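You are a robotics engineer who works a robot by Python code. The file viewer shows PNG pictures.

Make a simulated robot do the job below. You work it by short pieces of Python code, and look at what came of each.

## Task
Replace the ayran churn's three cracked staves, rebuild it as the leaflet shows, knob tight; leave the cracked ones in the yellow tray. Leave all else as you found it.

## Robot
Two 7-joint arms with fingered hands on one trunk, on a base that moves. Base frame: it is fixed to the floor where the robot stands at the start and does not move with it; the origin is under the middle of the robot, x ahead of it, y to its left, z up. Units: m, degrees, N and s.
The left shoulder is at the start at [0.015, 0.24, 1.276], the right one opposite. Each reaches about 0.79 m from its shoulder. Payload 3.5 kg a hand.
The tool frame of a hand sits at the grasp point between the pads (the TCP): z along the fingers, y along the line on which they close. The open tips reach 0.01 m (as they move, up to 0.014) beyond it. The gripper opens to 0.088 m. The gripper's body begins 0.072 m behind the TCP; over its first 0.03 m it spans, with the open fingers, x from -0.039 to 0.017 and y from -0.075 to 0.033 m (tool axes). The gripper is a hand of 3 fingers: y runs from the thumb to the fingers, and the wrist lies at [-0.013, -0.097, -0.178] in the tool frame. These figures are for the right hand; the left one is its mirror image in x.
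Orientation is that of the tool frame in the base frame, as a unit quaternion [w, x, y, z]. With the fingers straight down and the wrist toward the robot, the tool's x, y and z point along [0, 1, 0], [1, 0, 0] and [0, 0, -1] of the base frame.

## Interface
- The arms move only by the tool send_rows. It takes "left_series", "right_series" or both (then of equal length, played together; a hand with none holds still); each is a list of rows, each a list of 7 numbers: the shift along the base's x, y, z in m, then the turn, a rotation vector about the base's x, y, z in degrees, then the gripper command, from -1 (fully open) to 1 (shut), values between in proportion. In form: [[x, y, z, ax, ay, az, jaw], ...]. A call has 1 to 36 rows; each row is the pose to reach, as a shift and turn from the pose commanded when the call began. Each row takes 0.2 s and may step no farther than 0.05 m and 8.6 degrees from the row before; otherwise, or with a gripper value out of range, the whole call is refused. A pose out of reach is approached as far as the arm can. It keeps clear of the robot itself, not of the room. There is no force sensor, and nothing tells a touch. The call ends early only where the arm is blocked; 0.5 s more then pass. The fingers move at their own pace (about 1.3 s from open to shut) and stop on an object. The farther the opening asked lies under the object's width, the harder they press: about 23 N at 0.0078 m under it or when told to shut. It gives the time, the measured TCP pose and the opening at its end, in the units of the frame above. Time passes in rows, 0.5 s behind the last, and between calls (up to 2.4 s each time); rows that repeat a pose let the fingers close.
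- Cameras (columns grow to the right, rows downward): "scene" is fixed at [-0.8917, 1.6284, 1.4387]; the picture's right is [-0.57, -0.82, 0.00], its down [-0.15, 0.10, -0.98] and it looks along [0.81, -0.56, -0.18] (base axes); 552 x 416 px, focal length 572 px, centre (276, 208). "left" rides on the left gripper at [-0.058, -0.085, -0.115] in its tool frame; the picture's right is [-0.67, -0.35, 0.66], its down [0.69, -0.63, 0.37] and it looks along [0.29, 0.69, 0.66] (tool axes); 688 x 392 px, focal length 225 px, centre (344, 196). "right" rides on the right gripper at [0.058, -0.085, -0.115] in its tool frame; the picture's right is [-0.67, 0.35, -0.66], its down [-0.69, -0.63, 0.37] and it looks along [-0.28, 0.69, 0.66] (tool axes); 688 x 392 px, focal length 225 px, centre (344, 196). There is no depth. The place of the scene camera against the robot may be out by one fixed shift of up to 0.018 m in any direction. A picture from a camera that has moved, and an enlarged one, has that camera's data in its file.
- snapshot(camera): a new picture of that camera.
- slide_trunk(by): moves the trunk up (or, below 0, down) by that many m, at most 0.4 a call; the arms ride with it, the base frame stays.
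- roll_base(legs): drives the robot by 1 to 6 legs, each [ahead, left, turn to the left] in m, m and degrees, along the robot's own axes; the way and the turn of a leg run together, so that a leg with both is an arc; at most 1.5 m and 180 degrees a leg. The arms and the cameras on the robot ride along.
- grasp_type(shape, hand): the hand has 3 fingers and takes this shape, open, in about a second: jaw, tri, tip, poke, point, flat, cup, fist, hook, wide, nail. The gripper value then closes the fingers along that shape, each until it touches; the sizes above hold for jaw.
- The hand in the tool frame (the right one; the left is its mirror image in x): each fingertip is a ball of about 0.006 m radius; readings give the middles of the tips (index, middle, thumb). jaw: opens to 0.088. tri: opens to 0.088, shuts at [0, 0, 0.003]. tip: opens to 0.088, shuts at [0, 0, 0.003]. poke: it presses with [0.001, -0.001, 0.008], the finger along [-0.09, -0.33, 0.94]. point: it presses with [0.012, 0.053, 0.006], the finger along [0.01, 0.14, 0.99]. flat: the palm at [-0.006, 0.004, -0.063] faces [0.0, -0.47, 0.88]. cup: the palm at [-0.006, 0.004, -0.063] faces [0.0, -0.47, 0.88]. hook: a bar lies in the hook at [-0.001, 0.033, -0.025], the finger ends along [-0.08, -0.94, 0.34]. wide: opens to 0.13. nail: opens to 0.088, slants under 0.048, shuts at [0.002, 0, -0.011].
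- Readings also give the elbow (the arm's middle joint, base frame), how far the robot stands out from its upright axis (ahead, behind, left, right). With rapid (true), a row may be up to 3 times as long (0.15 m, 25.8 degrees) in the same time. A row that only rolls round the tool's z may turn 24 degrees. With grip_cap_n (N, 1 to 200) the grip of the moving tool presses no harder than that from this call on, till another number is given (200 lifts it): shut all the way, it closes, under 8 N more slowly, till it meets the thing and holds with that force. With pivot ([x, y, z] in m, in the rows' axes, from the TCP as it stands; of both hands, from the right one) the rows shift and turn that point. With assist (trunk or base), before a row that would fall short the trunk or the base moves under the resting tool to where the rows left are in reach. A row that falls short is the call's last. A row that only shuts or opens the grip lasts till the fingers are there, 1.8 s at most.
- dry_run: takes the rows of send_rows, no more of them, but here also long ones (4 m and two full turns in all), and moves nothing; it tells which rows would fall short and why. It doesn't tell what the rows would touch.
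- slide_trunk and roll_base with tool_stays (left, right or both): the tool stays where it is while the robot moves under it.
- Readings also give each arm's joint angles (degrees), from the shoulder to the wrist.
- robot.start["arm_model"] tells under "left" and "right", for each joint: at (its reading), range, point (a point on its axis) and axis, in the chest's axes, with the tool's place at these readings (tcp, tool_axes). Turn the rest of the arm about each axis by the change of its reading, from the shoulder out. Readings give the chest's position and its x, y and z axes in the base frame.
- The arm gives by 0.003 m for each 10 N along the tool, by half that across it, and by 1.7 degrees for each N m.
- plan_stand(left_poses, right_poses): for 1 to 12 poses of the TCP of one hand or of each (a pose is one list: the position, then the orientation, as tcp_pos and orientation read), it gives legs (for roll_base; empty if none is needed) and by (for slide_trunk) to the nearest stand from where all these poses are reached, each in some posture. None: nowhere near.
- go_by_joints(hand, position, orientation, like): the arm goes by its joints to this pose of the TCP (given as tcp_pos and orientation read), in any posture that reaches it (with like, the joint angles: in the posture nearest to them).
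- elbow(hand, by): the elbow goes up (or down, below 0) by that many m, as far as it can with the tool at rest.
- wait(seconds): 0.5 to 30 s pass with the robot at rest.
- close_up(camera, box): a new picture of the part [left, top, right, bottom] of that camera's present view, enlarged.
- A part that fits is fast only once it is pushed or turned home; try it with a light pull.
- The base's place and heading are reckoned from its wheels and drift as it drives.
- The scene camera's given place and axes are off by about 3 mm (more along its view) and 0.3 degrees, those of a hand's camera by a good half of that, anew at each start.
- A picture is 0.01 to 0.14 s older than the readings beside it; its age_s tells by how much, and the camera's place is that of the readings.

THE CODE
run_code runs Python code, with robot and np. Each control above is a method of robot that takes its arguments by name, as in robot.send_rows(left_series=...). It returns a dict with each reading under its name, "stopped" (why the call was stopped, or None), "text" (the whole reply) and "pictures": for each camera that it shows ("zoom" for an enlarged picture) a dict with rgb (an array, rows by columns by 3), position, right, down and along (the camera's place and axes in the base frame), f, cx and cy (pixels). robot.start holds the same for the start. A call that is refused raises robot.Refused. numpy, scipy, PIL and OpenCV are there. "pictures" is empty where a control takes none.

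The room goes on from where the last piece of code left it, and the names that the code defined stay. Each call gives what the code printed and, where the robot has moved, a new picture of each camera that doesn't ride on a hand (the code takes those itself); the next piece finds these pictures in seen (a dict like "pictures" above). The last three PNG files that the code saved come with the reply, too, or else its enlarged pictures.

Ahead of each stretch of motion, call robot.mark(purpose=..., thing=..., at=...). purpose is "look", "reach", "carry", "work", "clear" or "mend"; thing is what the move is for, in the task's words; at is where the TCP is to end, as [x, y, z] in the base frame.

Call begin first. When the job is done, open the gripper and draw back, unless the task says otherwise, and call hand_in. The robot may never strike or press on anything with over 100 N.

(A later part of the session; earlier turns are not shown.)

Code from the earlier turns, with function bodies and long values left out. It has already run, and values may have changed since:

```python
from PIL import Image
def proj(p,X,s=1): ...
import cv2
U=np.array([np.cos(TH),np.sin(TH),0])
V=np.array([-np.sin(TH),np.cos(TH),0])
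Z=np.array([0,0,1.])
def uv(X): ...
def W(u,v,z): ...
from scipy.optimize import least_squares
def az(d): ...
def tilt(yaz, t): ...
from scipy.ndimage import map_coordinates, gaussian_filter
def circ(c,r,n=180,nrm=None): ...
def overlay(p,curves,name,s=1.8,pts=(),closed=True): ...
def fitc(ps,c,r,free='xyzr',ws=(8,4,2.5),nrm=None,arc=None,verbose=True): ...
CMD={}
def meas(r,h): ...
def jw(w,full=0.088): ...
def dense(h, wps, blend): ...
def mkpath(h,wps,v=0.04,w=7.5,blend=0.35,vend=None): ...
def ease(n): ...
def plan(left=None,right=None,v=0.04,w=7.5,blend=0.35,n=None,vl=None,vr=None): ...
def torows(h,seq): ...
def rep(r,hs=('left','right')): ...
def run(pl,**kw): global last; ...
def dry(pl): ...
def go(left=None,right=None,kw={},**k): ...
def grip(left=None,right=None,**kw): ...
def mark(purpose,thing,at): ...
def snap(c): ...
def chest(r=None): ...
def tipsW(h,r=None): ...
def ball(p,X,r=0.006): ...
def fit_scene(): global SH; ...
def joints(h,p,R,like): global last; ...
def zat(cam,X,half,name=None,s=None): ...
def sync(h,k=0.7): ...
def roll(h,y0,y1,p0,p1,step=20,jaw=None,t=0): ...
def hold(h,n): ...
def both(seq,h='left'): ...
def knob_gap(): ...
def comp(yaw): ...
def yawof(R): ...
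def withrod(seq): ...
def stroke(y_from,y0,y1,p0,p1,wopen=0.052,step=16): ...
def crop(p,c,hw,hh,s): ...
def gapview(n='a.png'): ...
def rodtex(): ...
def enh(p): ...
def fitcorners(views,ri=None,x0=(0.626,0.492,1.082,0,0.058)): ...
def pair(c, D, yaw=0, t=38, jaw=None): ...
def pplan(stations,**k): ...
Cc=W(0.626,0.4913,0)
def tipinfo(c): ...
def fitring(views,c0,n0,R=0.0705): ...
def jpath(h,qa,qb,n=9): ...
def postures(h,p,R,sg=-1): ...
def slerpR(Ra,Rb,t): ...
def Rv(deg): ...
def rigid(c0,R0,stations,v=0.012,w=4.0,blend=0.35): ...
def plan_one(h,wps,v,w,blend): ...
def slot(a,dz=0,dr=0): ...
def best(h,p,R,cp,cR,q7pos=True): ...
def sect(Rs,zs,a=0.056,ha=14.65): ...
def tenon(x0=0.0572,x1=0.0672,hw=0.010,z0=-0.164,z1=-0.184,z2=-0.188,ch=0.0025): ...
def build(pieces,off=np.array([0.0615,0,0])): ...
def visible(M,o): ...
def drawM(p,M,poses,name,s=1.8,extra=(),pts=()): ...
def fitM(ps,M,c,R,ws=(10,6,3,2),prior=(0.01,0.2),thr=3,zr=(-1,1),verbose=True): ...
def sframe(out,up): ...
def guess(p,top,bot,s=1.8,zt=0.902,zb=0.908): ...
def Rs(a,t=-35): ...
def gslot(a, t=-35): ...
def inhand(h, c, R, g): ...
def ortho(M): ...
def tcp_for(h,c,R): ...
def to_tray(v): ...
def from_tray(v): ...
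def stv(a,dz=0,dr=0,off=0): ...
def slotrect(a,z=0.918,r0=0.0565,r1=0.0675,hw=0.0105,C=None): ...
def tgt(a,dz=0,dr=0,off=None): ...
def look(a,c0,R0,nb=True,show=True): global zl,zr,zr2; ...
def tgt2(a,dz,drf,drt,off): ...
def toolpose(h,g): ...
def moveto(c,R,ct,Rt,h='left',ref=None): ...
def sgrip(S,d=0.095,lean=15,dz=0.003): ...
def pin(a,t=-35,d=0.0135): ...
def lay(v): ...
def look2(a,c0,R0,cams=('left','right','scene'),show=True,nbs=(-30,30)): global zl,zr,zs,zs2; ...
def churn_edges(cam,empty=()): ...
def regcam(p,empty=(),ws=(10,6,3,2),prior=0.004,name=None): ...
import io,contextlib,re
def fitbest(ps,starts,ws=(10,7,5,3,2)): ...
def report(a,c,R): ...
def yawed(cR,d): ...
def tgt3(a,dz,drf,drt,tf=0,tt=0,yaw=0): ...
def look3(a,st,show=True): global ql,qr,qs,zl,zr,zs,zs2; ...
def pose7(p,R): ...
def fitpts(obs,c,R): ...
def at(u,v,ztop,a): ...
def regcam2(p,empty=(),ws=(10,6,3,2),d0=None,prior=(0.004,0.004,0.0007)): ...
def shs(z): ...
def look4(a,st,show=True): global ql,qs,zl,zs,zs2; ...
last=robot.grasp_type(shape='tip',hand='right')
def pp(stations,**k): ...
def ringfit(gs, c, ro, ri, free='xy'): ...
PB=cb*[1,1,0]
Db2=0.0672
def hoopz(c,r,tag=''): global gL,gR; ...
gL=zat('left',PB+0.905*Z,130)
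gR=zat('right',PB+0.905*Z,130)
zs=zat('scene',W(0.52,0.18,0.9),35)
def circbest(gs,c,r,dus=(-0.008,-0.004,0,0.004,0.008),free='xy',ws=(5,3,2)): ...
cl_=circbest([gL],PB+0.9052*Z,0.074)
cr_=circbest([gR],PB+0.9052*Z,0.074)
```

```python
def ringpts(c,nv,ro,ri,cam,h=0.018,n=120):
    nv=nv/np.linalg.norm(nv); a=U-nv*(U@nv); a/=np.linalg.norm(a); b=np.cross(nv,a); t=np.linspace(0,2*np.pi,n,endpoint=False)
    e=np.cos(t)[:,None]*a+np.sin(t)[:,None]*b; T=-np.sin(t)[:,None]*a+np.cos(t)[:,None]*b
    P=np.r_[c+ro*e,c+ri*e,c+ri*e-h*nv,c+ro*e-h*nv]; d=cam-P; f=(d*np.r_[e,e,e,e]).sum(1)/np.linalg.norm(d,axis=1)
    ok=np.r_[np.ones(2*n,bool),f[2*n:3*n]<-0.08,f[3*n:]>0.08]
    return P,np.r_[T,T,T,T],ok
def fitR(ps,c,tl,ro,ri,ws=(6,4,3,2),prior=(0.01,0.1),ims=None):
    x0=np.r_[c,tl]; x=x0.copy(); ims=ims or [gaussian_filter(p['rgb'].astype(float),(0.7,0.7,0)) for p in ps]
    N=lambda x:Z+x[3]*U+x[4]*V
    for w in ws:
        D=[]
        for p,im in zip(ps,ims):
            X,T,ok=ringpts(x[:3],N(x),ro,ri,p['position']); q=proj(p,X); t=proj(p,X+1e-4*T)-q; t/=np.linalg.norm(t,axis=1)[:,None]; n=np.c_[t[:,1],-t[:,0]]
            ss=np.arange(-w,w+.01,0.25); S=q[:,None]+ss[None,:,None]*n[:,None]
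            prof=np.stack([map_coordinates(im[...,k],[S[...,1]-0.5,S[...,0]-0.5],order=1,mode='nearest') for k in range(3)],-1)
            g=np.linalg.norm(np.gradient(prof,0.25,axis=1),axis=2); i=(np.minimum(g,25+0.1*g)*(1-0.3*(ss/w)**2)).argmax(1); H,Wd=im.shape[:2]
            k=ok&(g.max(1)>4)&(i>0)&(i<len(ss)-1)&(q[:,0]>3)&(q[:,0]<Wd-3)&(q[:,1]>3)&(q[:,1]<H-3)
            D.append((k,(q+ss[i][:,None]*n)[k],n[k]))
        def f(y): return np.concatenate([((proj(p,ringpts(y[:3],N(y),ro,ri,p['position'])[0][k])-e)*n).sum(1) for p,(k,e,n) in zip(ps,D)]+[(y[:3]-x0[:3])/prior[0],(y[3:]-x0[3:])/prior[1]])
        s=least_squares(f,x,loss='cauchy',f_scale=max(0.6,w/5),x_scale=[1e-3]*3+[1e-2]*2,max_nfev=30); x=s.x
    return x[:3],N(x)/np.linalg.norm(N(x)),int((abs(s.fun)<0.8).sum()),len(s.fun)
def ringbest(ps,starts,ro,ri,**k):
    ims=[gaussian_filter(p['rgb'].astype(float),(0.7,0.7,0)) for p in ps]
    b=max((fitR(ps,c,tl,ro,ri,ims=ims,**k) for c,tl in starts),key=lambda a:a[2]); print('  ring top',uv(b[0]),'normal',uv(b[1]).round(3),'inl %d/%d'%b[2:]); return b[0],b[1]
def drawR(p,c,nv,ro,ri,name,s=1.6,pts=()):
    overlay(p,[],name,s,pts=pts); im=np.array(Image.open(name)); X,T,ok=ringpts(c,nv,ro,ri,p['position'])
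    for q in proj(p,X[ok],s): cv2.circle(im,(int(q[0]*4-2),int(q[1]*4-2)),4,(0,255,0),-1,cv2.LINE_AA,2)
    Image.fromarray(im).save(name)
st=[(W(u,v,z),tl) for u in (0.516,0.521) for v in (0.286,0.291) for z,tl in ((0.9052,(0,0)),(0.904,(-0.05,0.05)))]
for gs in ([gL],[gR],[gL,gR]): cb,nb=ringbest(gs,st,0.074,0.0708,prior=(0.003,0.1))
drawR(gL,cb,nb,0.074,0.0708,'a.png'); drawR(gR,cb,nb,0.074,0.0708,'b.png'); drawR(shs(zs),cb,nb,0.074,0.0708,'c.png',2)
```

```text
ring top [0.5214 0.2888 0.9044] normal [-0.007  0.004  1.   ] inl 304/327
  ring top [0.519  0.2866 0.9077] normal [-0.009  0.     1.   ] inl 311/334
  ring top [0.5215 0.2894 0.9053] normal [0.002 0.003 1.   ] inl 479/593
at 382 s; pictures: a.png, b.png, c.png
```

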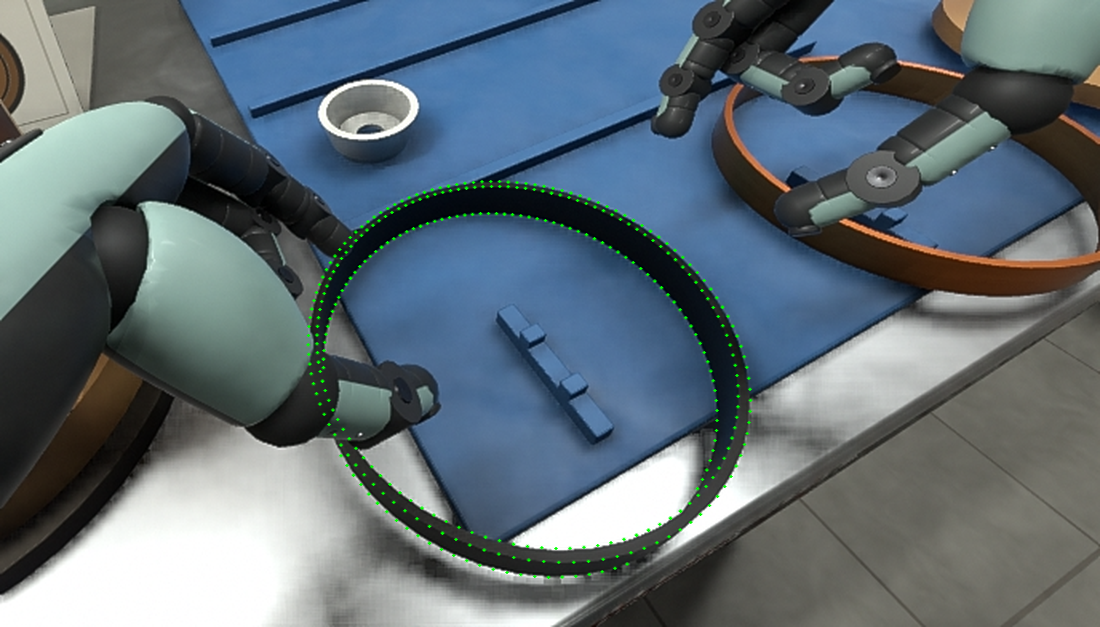

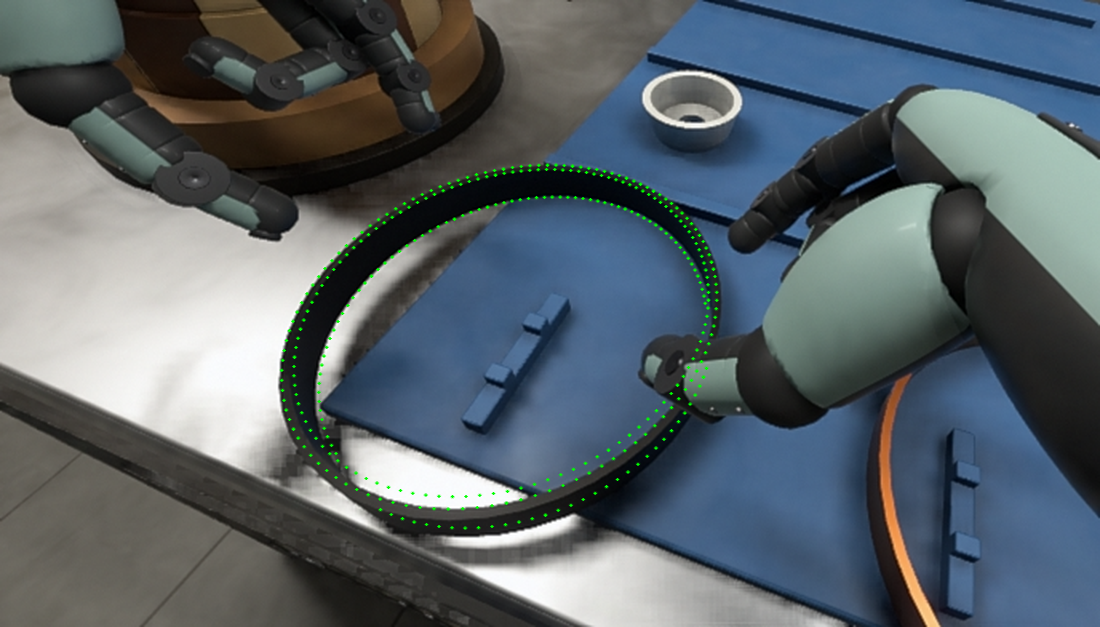

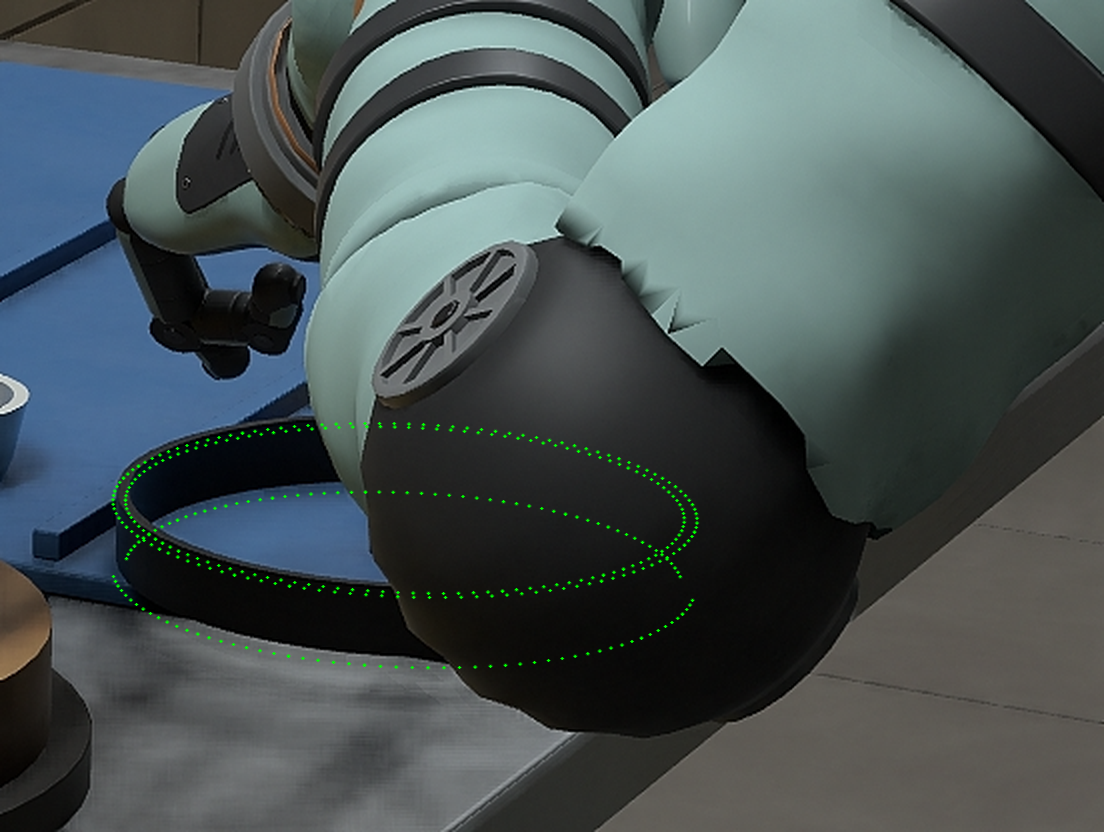

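```python
PB=W(0.5205,0.288,0); LEAN=20
def wp(c,r,yaw=0,jaw=None,lean=None):
    lean=LEAN if lean is None else lean
    return (c+r*az(90+yaw),tilt(-90+yaw,lean),jaw),(c-r*az(90+yaw),tilt(90+yaw,-lean),jaw)
def wplan(stations,**k):
    ps=[wp(*s) for s in stations]; return plan(left=[a for a,b in ps],right=[b for a,b in ps],**k)
rB=0.0724; j26=jw(0.026)
(l1,Rl1,_),(r1,Rr1,_)=wp(PB+0.93*Z,rB)
Lw=[(W(0.505,0.36,0.965),slerpR(CMD['left'][1],Rl1,0.6),j26),(l1,Rl1,j26)]
Rw=[(W(0.51,0.205,0.965),slerpR(CMD['right'][1],Rr1,0.6),j26),(r1,Rr1,j26)]
plA=plan(left=Lw,right=Rw); r=dry(plA)
car=[(PB+0.903*Z,rB),(PB+1.0*Z,rB),(W(0.535,0.31,1.13),rB),(W(0.575,0.375,1.215),rB),(Cc+1.22*Z,rB),(Cc+1.092*Z,rB)]
ps=[wp(*s) for s in car]
r=dry(plan(left=Lw+[a for a,b in ps],right=Rw+[b for a,b in ps]))
for s in (car[0],car[2],car[3],car[4],car[5]):
    print(uv(s[0])); postures('left',*wp(*s)[0][:2])
```

```text
dry 16 every row is in reach
left fingertips at the last pose, as now bent (base frame): [[0.324, 0.527, 0.927], [0.305, 0.55, 0.971], [0.3, 0.576, 0.927]]
right fingertips at the last pose, as now bent (base frame): [[0.363, 0.444, 0.927], [0.37, 0.415, 0.97], [0.384, 0.397, 0.927]]
dry 31 every row is in reach
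left fingertips at the last pose, as now bent (base frame): [[0.331, 0.756, 1.089], [0.311, 0.779, 1.133], [0.307, 0.805, 1.089]]
right fingertips at the last pose, as now bent (base frame): [[0.37, 0.673, 1.089], [0.376, 0.644, 1.132], [0.39, 0.626, 1.089]]
[0.5205 0.288  0.903 ]
   [ 12   2 -19 107  62 -99 -37] m25 [0.23 0.57 0.98]
   [ 23  24 -38 108  66 -78 -24] m36 [0.28 0.67 1.02]
   [ 30  32 -48 108  66 -68 -19] m35 [0.31 0.7  1.05]
   [ 40  39 -60 108  64 -57 -12] m35 [0.35 0.72 1.09]
   [ 47  42 -69 109  62 -50  -7] m35 [0.37 0.72 1.12]
   [ 62  45 -88 109  54 -37   7] m35 [0.41 0.72 1.18]
   [ 71  45 -99 109  45 -30  20] m35 [0.42 0.7  1.22]
   [  79   43 -109  109   32  -25   37] m35 [0.44 0.68 1.25]
   [  88   39 -119  108   12  -21   62] m28 [0.45 0.66 1.28]
   [  96   33 -130  108  -13  -23   96] m16 [0.46 0.62 1.31]
[0.535 0.31  1.13 ]
   [  41    2   -5  120  113 -159   24] m5 [0.36 0.55 1.05]
   [  46   26  -20  120  102 -119   11] m23 [0.39 0.66 1.1 ]
   [  51   37  -30  121  100 -102    7] m23 [0.39 0.7  1.14]
   [ 56  45 -37 121  99 -90   6] m22 [0.4  0.72 1.18]
   [ 61  50 -44 121  99 -81   4] m22 [0.4  0.74 1.21]
   [ 70  57 -56 122  98 -68   2] m22 [0.4  0.75 1.26]
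   [ 81  61 -69 122  98 -56   1] m21 [0.4  0.75 1.31]
   [ 90  63 -81 122  98 -47  -1] m21 [0.4  0.75 1.35]
   [ 107   63 -102  122   98  -31   -4] m21 [0.39 0.73 1.41]
   [ 120   60 -117  122  101  -19   -9] m22 [0.38 0.7  1.45]
   [ 128   55 -128  122  112   -9  -21] m19 [0.37 0.68 1.48]
   [ 137   47 -140  121 -122   -6 -144] m7 [0.36 0.63 1.51]
[0.575 0.375 1.215]
   [  55   19    2  110  133 -158   29] m5 [0.42 0.62 1.13]
   [  57   37  -12  110  121 -123    9] m33 [0.41 0.7  1.17]
   [  61   50  -24  111  119 -103    0] m33 [0.4  0.74 1.22]
   [ 67  59 -36 111 120 -88  -6] m33 [0.39 0.76 1.26]
   [ 73  64 -45 111 121 -79 -11] m32 [0.38 0.77 1.29]
   [ 87  71 -64 112 125 -64 -19] m32 [0.37 0.78 1.35]
   [ 97  73 -78 112 128 -56 -24] m31 [0.36 0.78 1.38]
   [109  74 -94 112 134 -48 -32] m30 [0.35 0.77 1.42]
   [ 122   72 -111  112  143  -40  -43] m20 [0.34 0.75 1.45]
[0.626  0.4913 1.22  ]
   [  55   31   10   94  138 -157   10] m6 [0.41 0.68 1.16]
   [  57   58  -18   94  130 -107  -21] m33 [0.37 0.78 1.23]
   [ 62  66 -30  94 133 -95 -28] m30 [0.36 0.8  1.27]
   [ 68  72 -42  95 136 -85 -34] m27 [0.35 0.8  1.3 ]
   [ 77  77 -56  95 141 -77 -40] m23 [0.34 0.81 1.33]
   [ 117   -9  113   95   -1 -157  -82] m7 [0.42 0.42 1.37]
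   [105  81 -96  96 154 -61 -57] m10 [0.32 0.79 1.4 ]
   [ 133    2  137   95  -46 -119 -114] m9 [0.39 0.45 1.45]
[0.626  0.4913 1.092 ]
   [  41   16   18   97  118 -156   -9] m7 [0.37 0.63 1.07]
   [  38   42   -6   97  113 -111  -28] m46 [0.35 0.74 1.11]
   [ 40  51 -16  97 115 -97 -33] m46 [0.34 0.77 1.15]
   [ 45  60 -28  98 118 -84 -38] m45 [0.34 0.8  1.19]
   [ 50  66 -38  98 121 -75 -42] m42 [0.33 0.81 1.22]
   [ 56  71 -49  98 125 -67 -47] m39 [0.33 0.81 1.25]
   [ 64  74 -61  99 129 -59 -52] m34 [0.33 0.81 1.28]
   [ 107  -12  122   98  -10 -135 -108] m10 [0.43 0.42 1.31]
   [ 86  77 -92  99 142 -46 -66] m22 [0.34 0.8  1.34]
   [ 100   76 -111   99  154  -39  -78] m9 [0.35 0.79 1.38]
at 382 s; pictures: scene
```

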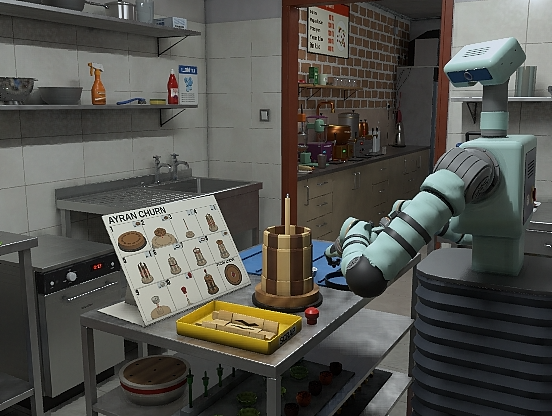

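```python
mark('mend','black hoop',r1)
run(plA)
gL=zat('left',PB+0.905*Z,150); gR=zat('right',PB+0.905*Z,150)
st=[(PB+0.9055*Z+W(du,dv,0),(0,0)) for du in (-0.002,0.002) for dv in (-0.002,0.002)]
cl_,_=ringbest([gL],st,0.074,0.0708,prior=(0.003,0.02)); cr_,_=ringbest([gR],st,0.074,0.0708,prior=(0.003,0.02))
drawR(gL,cl_,Z,0.074,0.0708,'a.png'); drawR(gR,cr_,Z,0.074,0.0708,'b.png')
for h,c in (('left',cl_),('right',cr_)): print(h,[(uv(t-c)*1000).round(1) for t in tipsW(h)[[0,2]]],last[h+'_fingertips'])
```

```text
t 385.3 stopped None
  left [0.5199 0.361  0.9301] err mm [-0.6  0.6  0.1] rot 0.3 w 0.0273 q [ 68  47 -90 113  55 -38  12] el [0.41 0.72 1.21]
  right [0.5192 0.2138 0.9294] err mm [-1.3 -1.8 -0.6] rot 0.5 w 0.0288 q [ 30  50 -46 115  78 -62 -26] el [ 0.29 -0.11  1.1 ]
  ring top [0.5236 0.2848 0.9074] normal [-0.002  0.006  1.   ] inl 283/326
  ring top [0.5172 0.2874 0.9072] normal [-0.    -0.008  1.   ] inl 251/273
left [array([-2.3, 57.1, 19.6]), array([-3.5, 96.5, 20.5])] [[0.0002, 0.0192, 0.0034], [0.0084, -0.0027, -0.0399], [-0.0004, -0.0202, 0.0022]]
right [array([  3.3, -54.2,  19.5]), array([  2. , -93.3,  20.6])] [[-0.0004, 0.0193, 0.0031], [-0.0071, -0.0026, -0.0407], [0.0006, -0.0198, 0.0013]]
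at 385 s; pictures: scene, a.png, b.png
```

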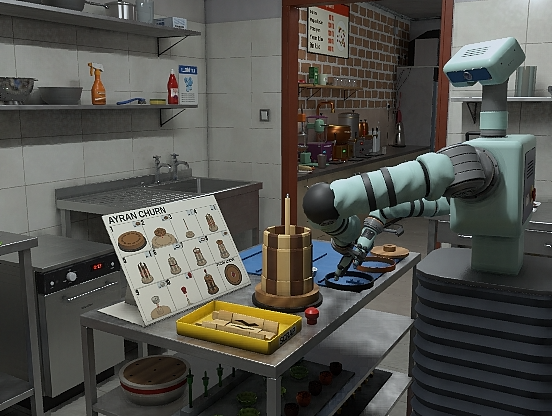

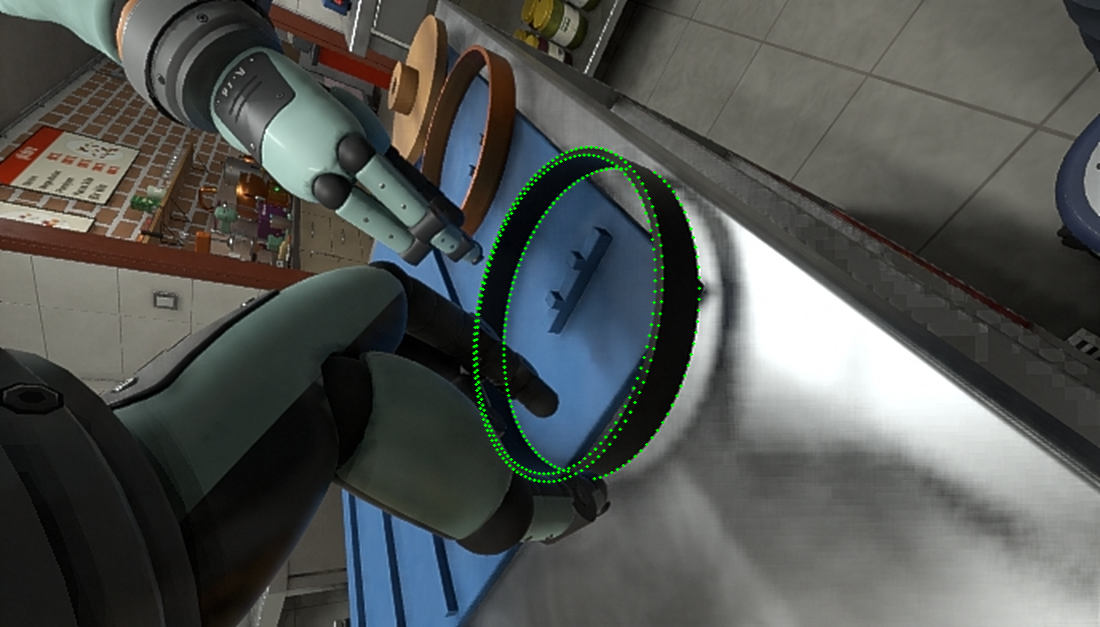

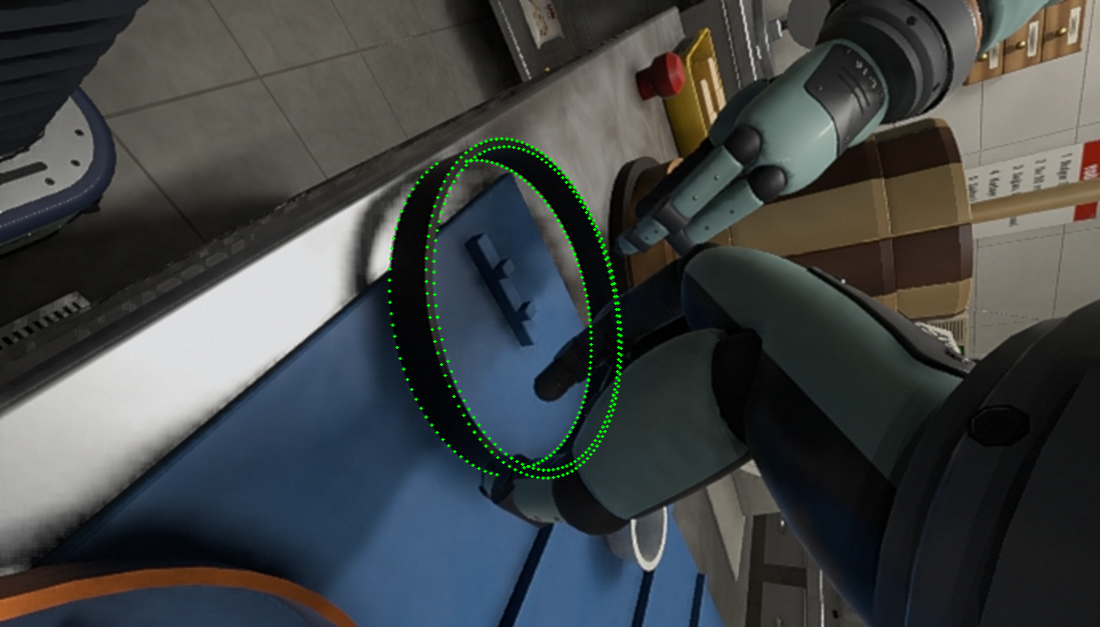

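```python
PB=W(0.5203,0.2868,0); zp=0.9038
CMD['right']=(CMD['right'][0]+W(-0.0005,-0.0007,0),CMD['right'][1])
mark('mend','black hoop',wp(PB+zp*Z,rB)[1][0])
run(wplan([(PB+zp*Z,rB)],v=0.01))
grip(left=1.0,right=1.0)
for h in ('left','right'): print(h,[(uv(t-PB)*1000).round(1) for t in tipsW(h)[[0,2]]],last[h+'_fingertips'])
gL=zat('left',PB+0.905*Z,150); gR=zat('right',PB+0.905*Z,150)
zL=zat('left',tipsW('left')[[0,2]].mean(0),40); zR=zat('right',tipsW('right')[[0,2]].mean(0),40)
overlay(zL,[ball(zL,t) for t in tipsW('left')[[0,2]]],'a.png',1.6); overlay(zR,[ball(zR,t) for t in tipsW('right')[[0,2]]],'b.png',1.6); zs=zat('scene',PB+0.91*Z,22,'c.png')
```

```text
t 386.3 stopped None
  left [0.5211 0.3591 0.9035] err mm [ 0.8 -0.1 -0.3] rot 0.5 w 0.0273 q [ 64  45 -90 109  51 -36  11] el [0.41 0.71 1.19]
  right [0.5205 0.2161 0.9036] err mm [ 0.2  1.7 -0.2] rot 0.4 w 0.0288 q [ 28  48 -47 112  76 -59 -29] el [ 0.29 -0.11  1.09]
t 388.6 stopped None
  left [0.5209 0.3592 0.903 ] err mm [ 0.6  0.  -0.8] rot 0.5 w 0.0 q [ 64  45 -90 110  51 -36  12] el [0.41 0.71 1.19]
  right [0.5199 0.2154 0.9028] err mm [-0.4  1.  -1. ] rot 0.4 w 0.0006 q [ 28  48 -47 112  76 -59 -30] el [ 0.29 -0.11  1.09]
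left [array([  0.4,  70. , 899.8]), array([  0.1,  80. , 900.9])] [[-0.0013, 0.0024, 0.0029], [0.008, -0.004, -0.0453], [-0.0011, -0.0076, 0.0019]]
right [array([ -0.9, -67.3, 899.7]), array([  0.2, -75.3, 902. ])] [[0.0015, 0.0041, 0.0028], [-0.0071, -0.0024, -0.0447], [-0.0003, -0.0039, 0.0009]]
at 389 s; pictures: scene, a.png, b.png, c.png
```

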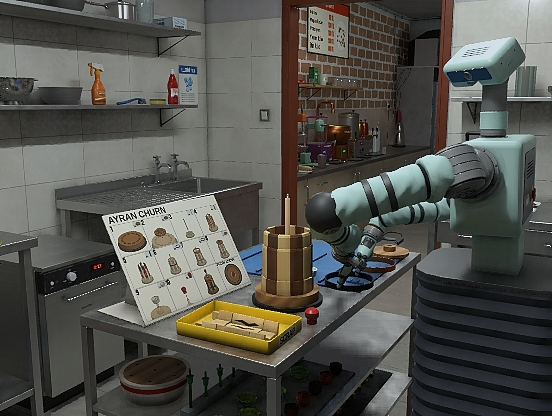

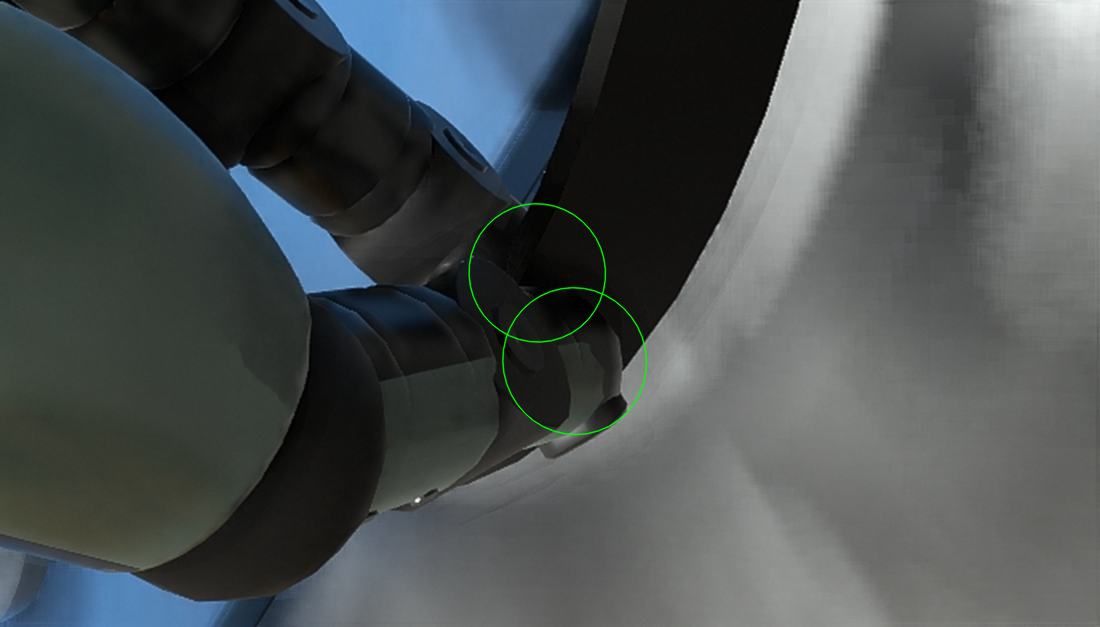

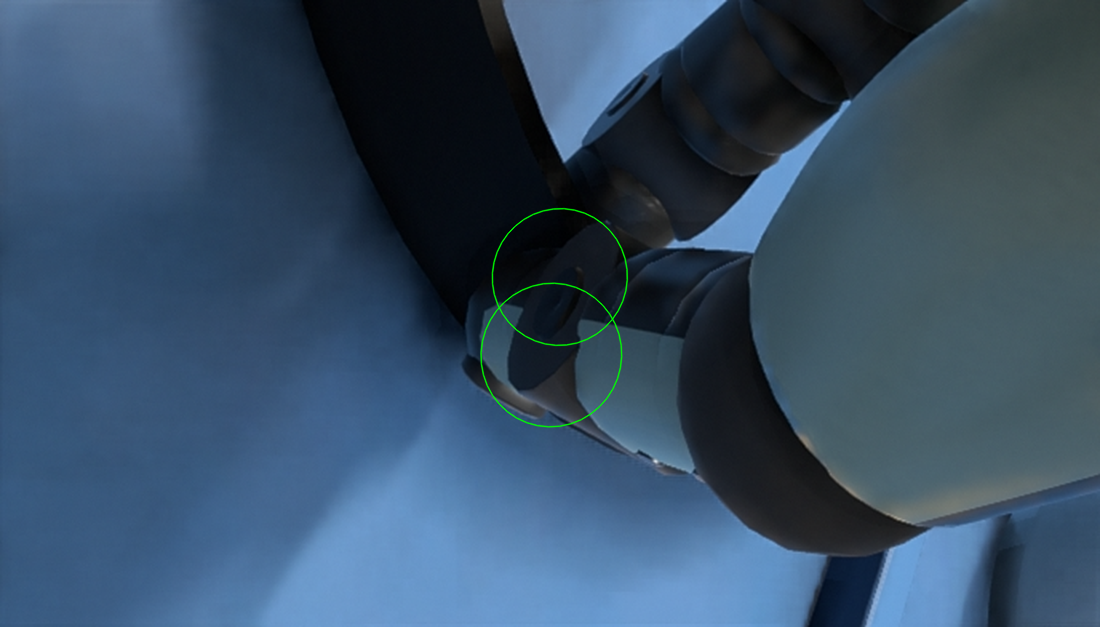

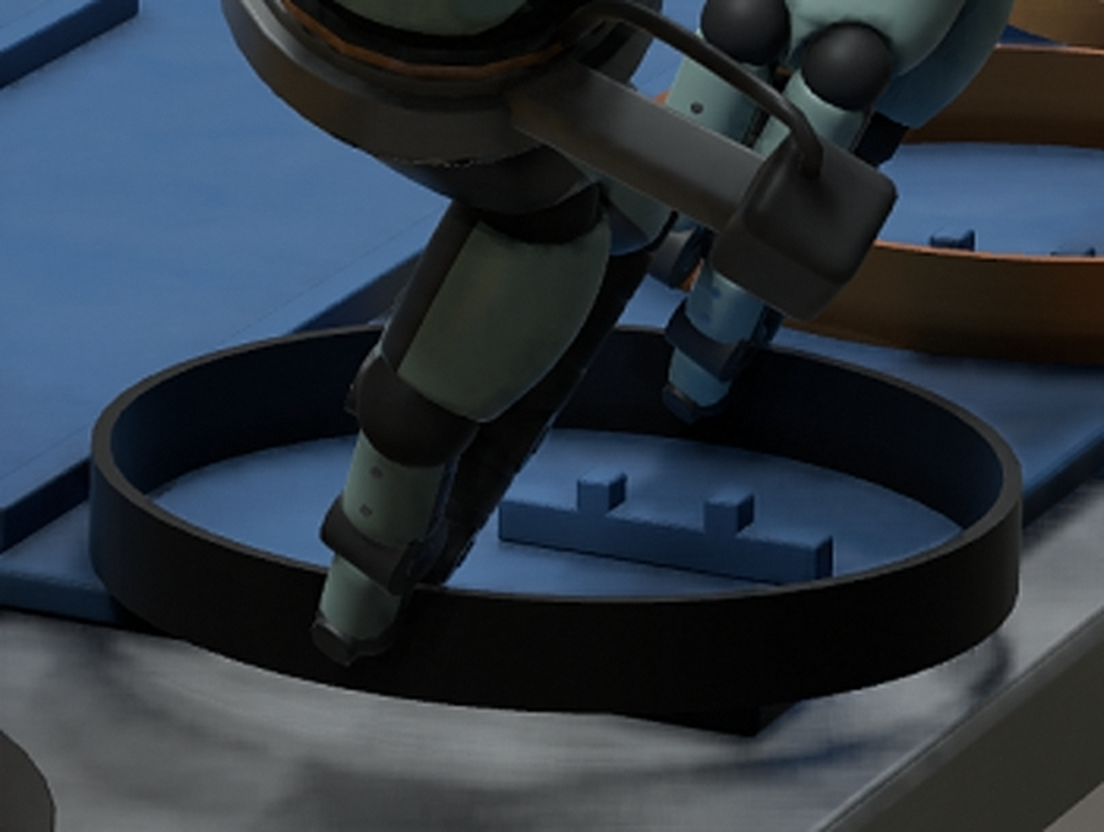

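```python
def ringnow(c,ro,ri,show=True,half=150):
    global gL,gR
    gL=zat('left',c,half); gR=zat('right',c,half)
    st=[(c,(t,0)) for t in (0,-0.06,0.06)]+[(c+W(du,0,0),(0,0)) for du in (-0.003,0.003)]
    a,na=ringbest([gL],st,ro,ri,prior=(0.003,0.1)); b,nb=ringbest([gR],st,ro,ri,prior=(0.003,0.1))
    cc,nn=(a+b)/2,(na+nb)/2
    print('  tips under rim mm',[((cc-t)@nn*1000).round(1) for h in('left','right') for t in tipsW(h)[[0,2]]])
    if show: drawR(gL,a,na,ro,ri,'a.png'); drawR(gR,b,nb,ro,ri,'b.png')
    return cc,nn
ringnow(PB+0.9065*Z,0.074,0.0708,show=False)
mark('carry','black hoop',wp(PB+0.95*Z,rB)[1][0])
run(wplan([(PB+0.95*Z,rB)],v=0.012))
cc,nn=ringnow(PB+0.953*Z,0.074,0.0708); zs=zat('scene',PB+0.95*Z,22,'c.png')
```

```text
ring top [0.5218 0.2873 0.9066] normal [-0.002  0.013  1.   ] inl 213/242
  ring top [0.5159 0.2895 0.9077] normal [-0.005 -0.002  1.   ] inl 205/232
  tips under rim mm [np.float64(6.9), np.float64(5.8), np.float64(7.9), np.float64(5.6)]
t 390.0 stopped None
  left [0.5191 0.3574 0.9525] err mm [-1.2 -1.8  2.5] rot 0.5 w 0.0 q [ 70  48 -89 116  57 -40  14] el [0.42 0.72 1.22]
  right [0.5215 0.2162 0.9509] err mm [1.2 1.8 0.9] rot 0.4 w 0.0006 q [ 32  51 -45 118  80 -64 -23] el [ 0.3  -0.11  1.11]
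  ring top [0.5238 0.2867 0.9538] normal [0.001 0.015 1.   ] inl 210/247
  ring top [0.5177 0.2906 0.9528] normal [-0.002 -0.004  1.   ] inl 196/231
  tips under rim mm [np.float64(3.7), np.float64(2.6), np.float64(5.9), np.float64(4.8)]
at 390 s; pictures: scene, a.png, b.png, c.png
```

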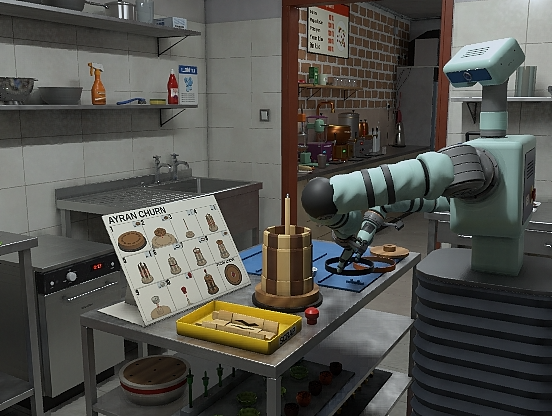

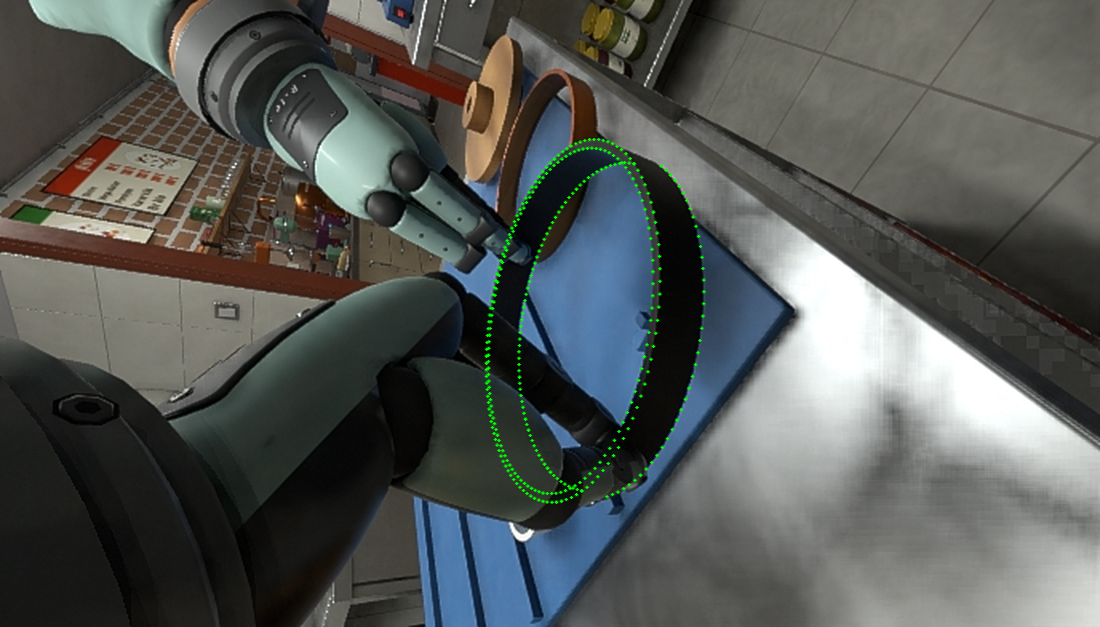

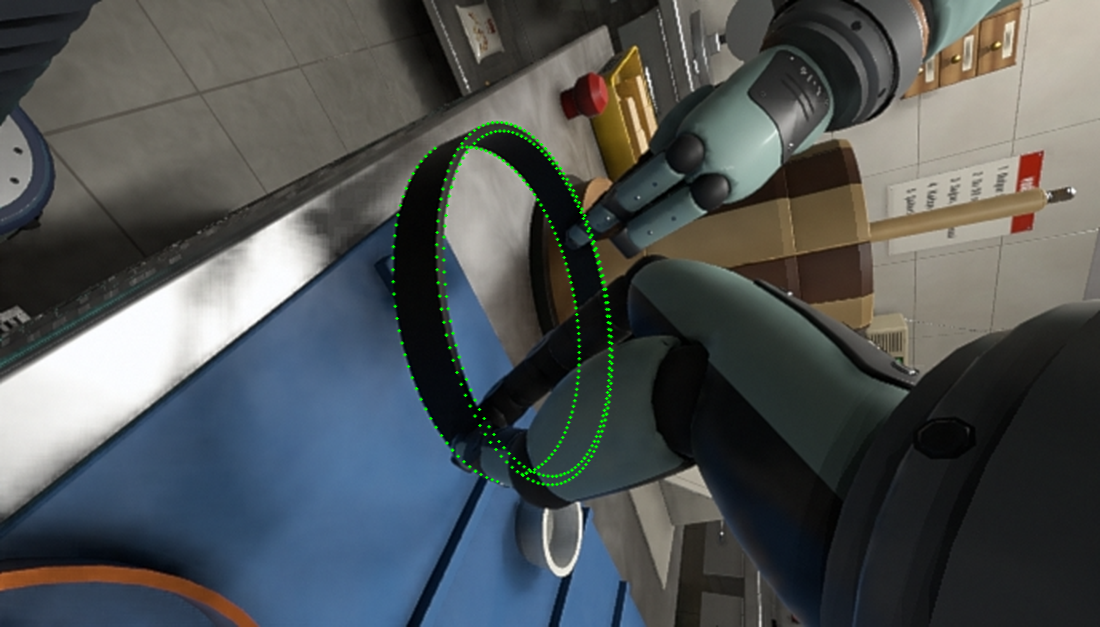

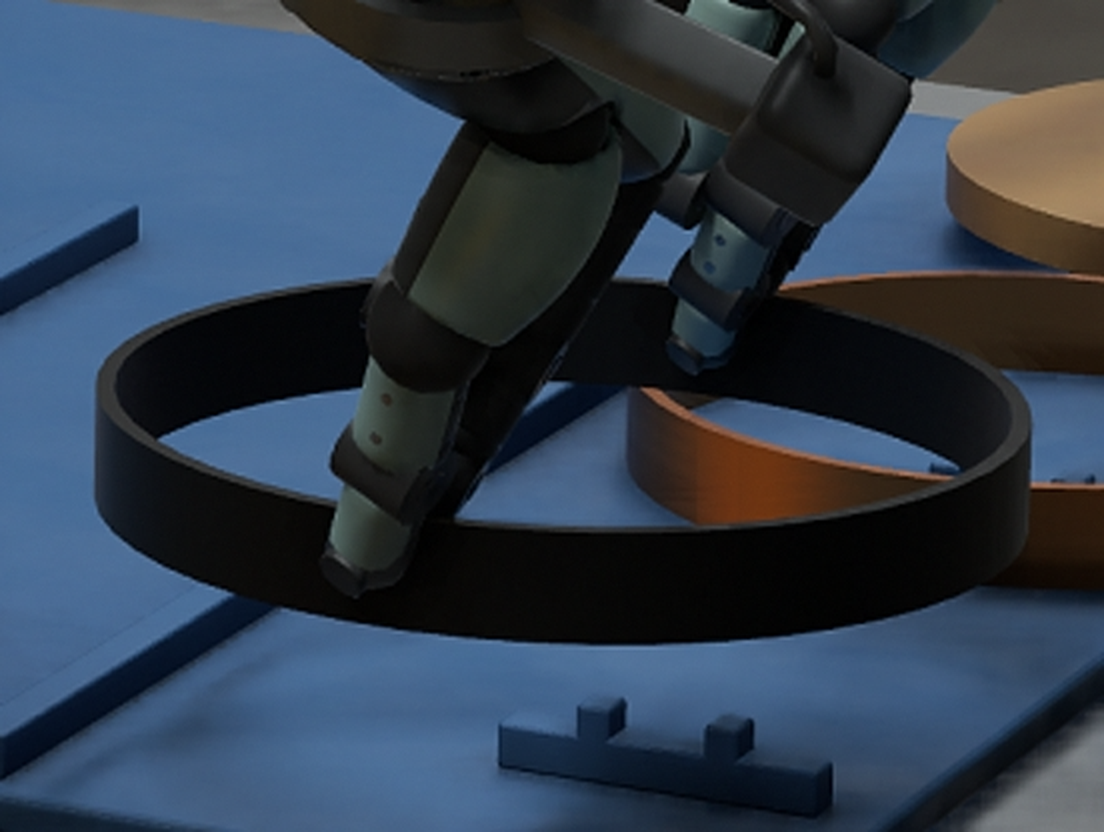

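```python
car=[(PB+1.02*Z,rB),(W(0.535,0.31,1.135),rB),(W(0.572,0.372,1.226),rB),(Cc+1.228*Z,rB),(Cc+1.19*Z,rB),(Cc+1.112*Z,rB)]
pl=wplan(car,v=0.018,blend=0.2); r=dry(pl); print(len(pl['left']))
assert 'every row' in r['text']
mark('carry','black hoop',pl['right'][-1][0])
run(pl)
cc,nn=ringnow(Cc+1.115*Z,0.074,0.0708); zs=zat('scene',Cc+1.09*Z,25,'c.png')
```

```text
dry 32 every row is in reach
left fingertips at the last pose, as now bent (base frame): [[0.318, 0.777, 1.109], [0.309, 0.777, 1.161], [0.315, 0.786, 1.11]]
right fingertips at the last pose, as now bent (base frame): [[0.38, 0.654, 1.109], [0.373, 0.644, 1.16], [0.384, 0.647, 1.11]]
32
t 397.6 stopped None
  left [0.6258 0.5627 1.1124] err mm [-0.2 -1.   0.4] rot 0.2 w 0.0 q [ 78  78 -76 101 135 -54 -54] el [0.33 0.81 1.32]
  right [0.626  0.4203 1.1109] err mm [ 0.   1.4 -1.1] rot 0.3 w 0.0006 q [ 76  23 -54  85  92 -75  -5] el [0.46 0.07 1.22]
  ring top [0.6278 0.4927 1.1167] normal [-0.012  0.013  1.   ] inl 206/232
  ring top [0.623  0.4934 1.1155] normal [-0.008  0.001  1.   ] inl 200/229
  tips under rim mm [np.float64(6.4), np.float64(5.5), np.float64(8.8), np.float64(7.1)]
at 398 s; pictures: scene, a.png, b.png, c.png
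```

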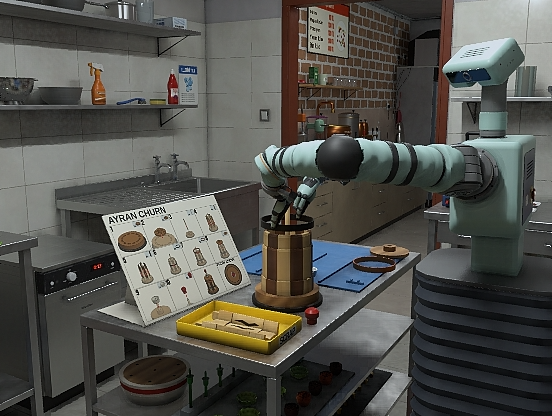

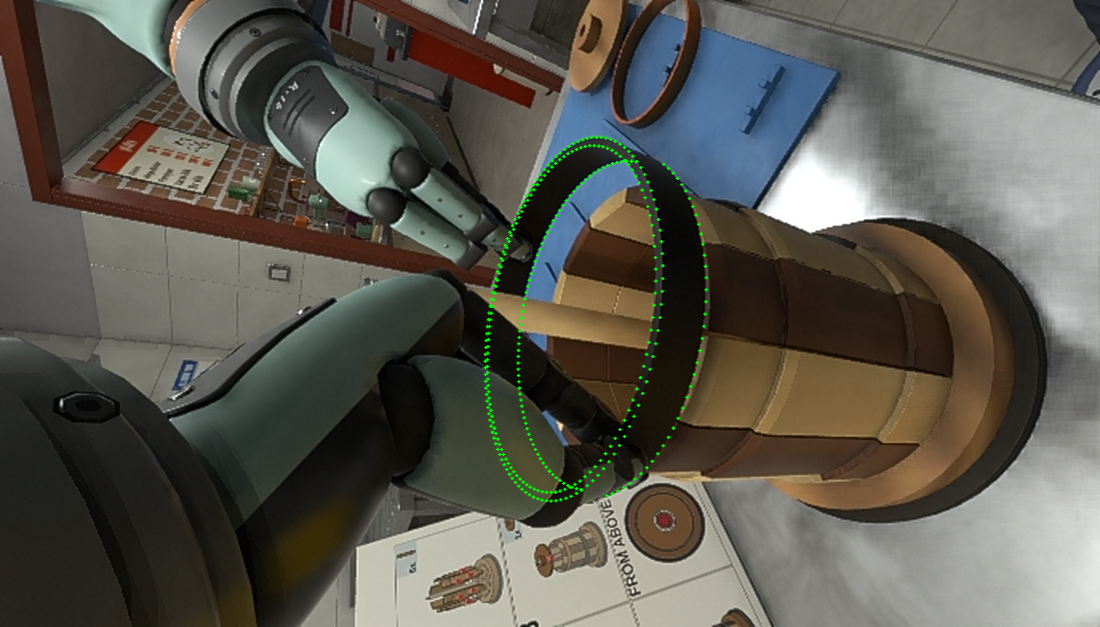

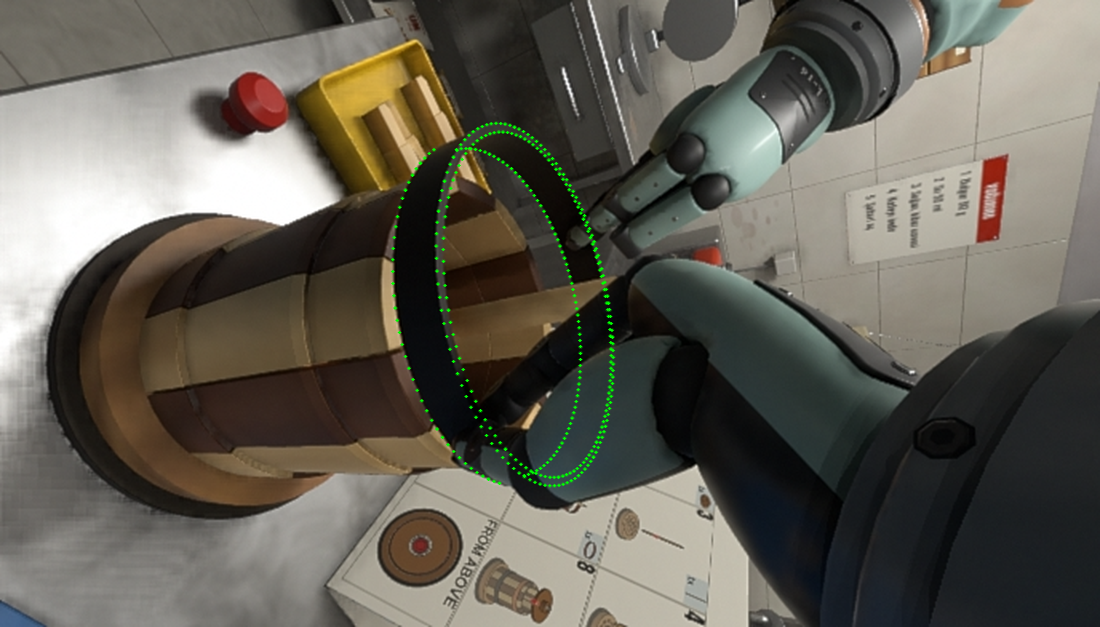

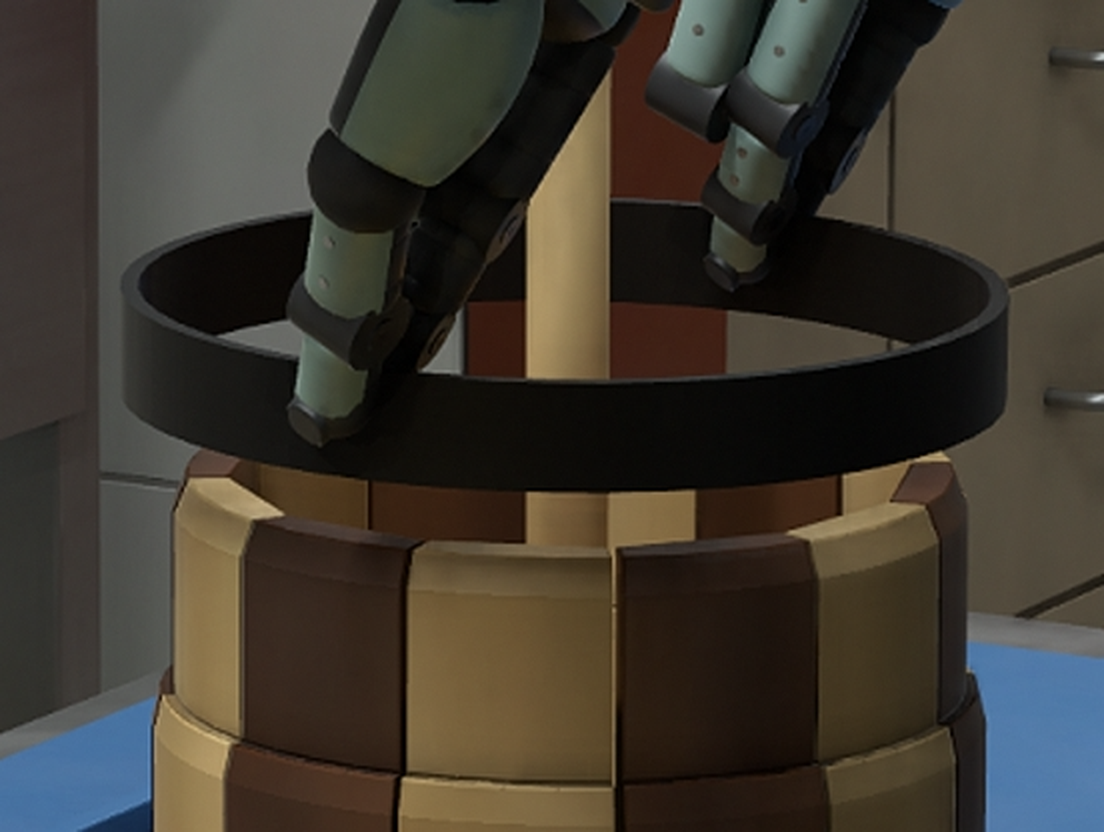

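```python
tg=W(0.6255,0.4913,1.0925)
mark('carry','black hoop',wp(tg,rB)[1][0])
run(wplan([(tg,rB)],v=0.005))
cc,nn=ringnow(Cc+1.096*Z,0.074,0.0708,half=120); zs=zat('scene',Cc+1.08*Z,25,'c.png')
```

```text
t 399.0 stopped None
  left [0.626  0.5633 1.0938] err mm [ 0.5 -0.4  1.3] rot 0.2 w 0.0 q [ 76  77 -78 101 133 -50 -57] el [0.33 0.81 1.32]
  right [0.6248 0.4198 1.092 ] err mm [-0.7  0.9 -0.5] rot 0.3 w 0.0006 q [ 73  23 -55  85  90 -73  -7] el [0.45 0.07 1.21]
  ring top [0.6273 0.4932 1.0979] normal [-0.014  0.014  1.   ] inl 183/223
  ring top [0.6213 0.4941 1.0961] normal [-0.008  0.005  1.   ] inl 175/223
  tips under rim mm [np.float64(5.7), np.float64(4.8), np.float64(8.8), np.float64(7.1)]
at 399 s; pictures: scene, a.png, b.png, c.png
```

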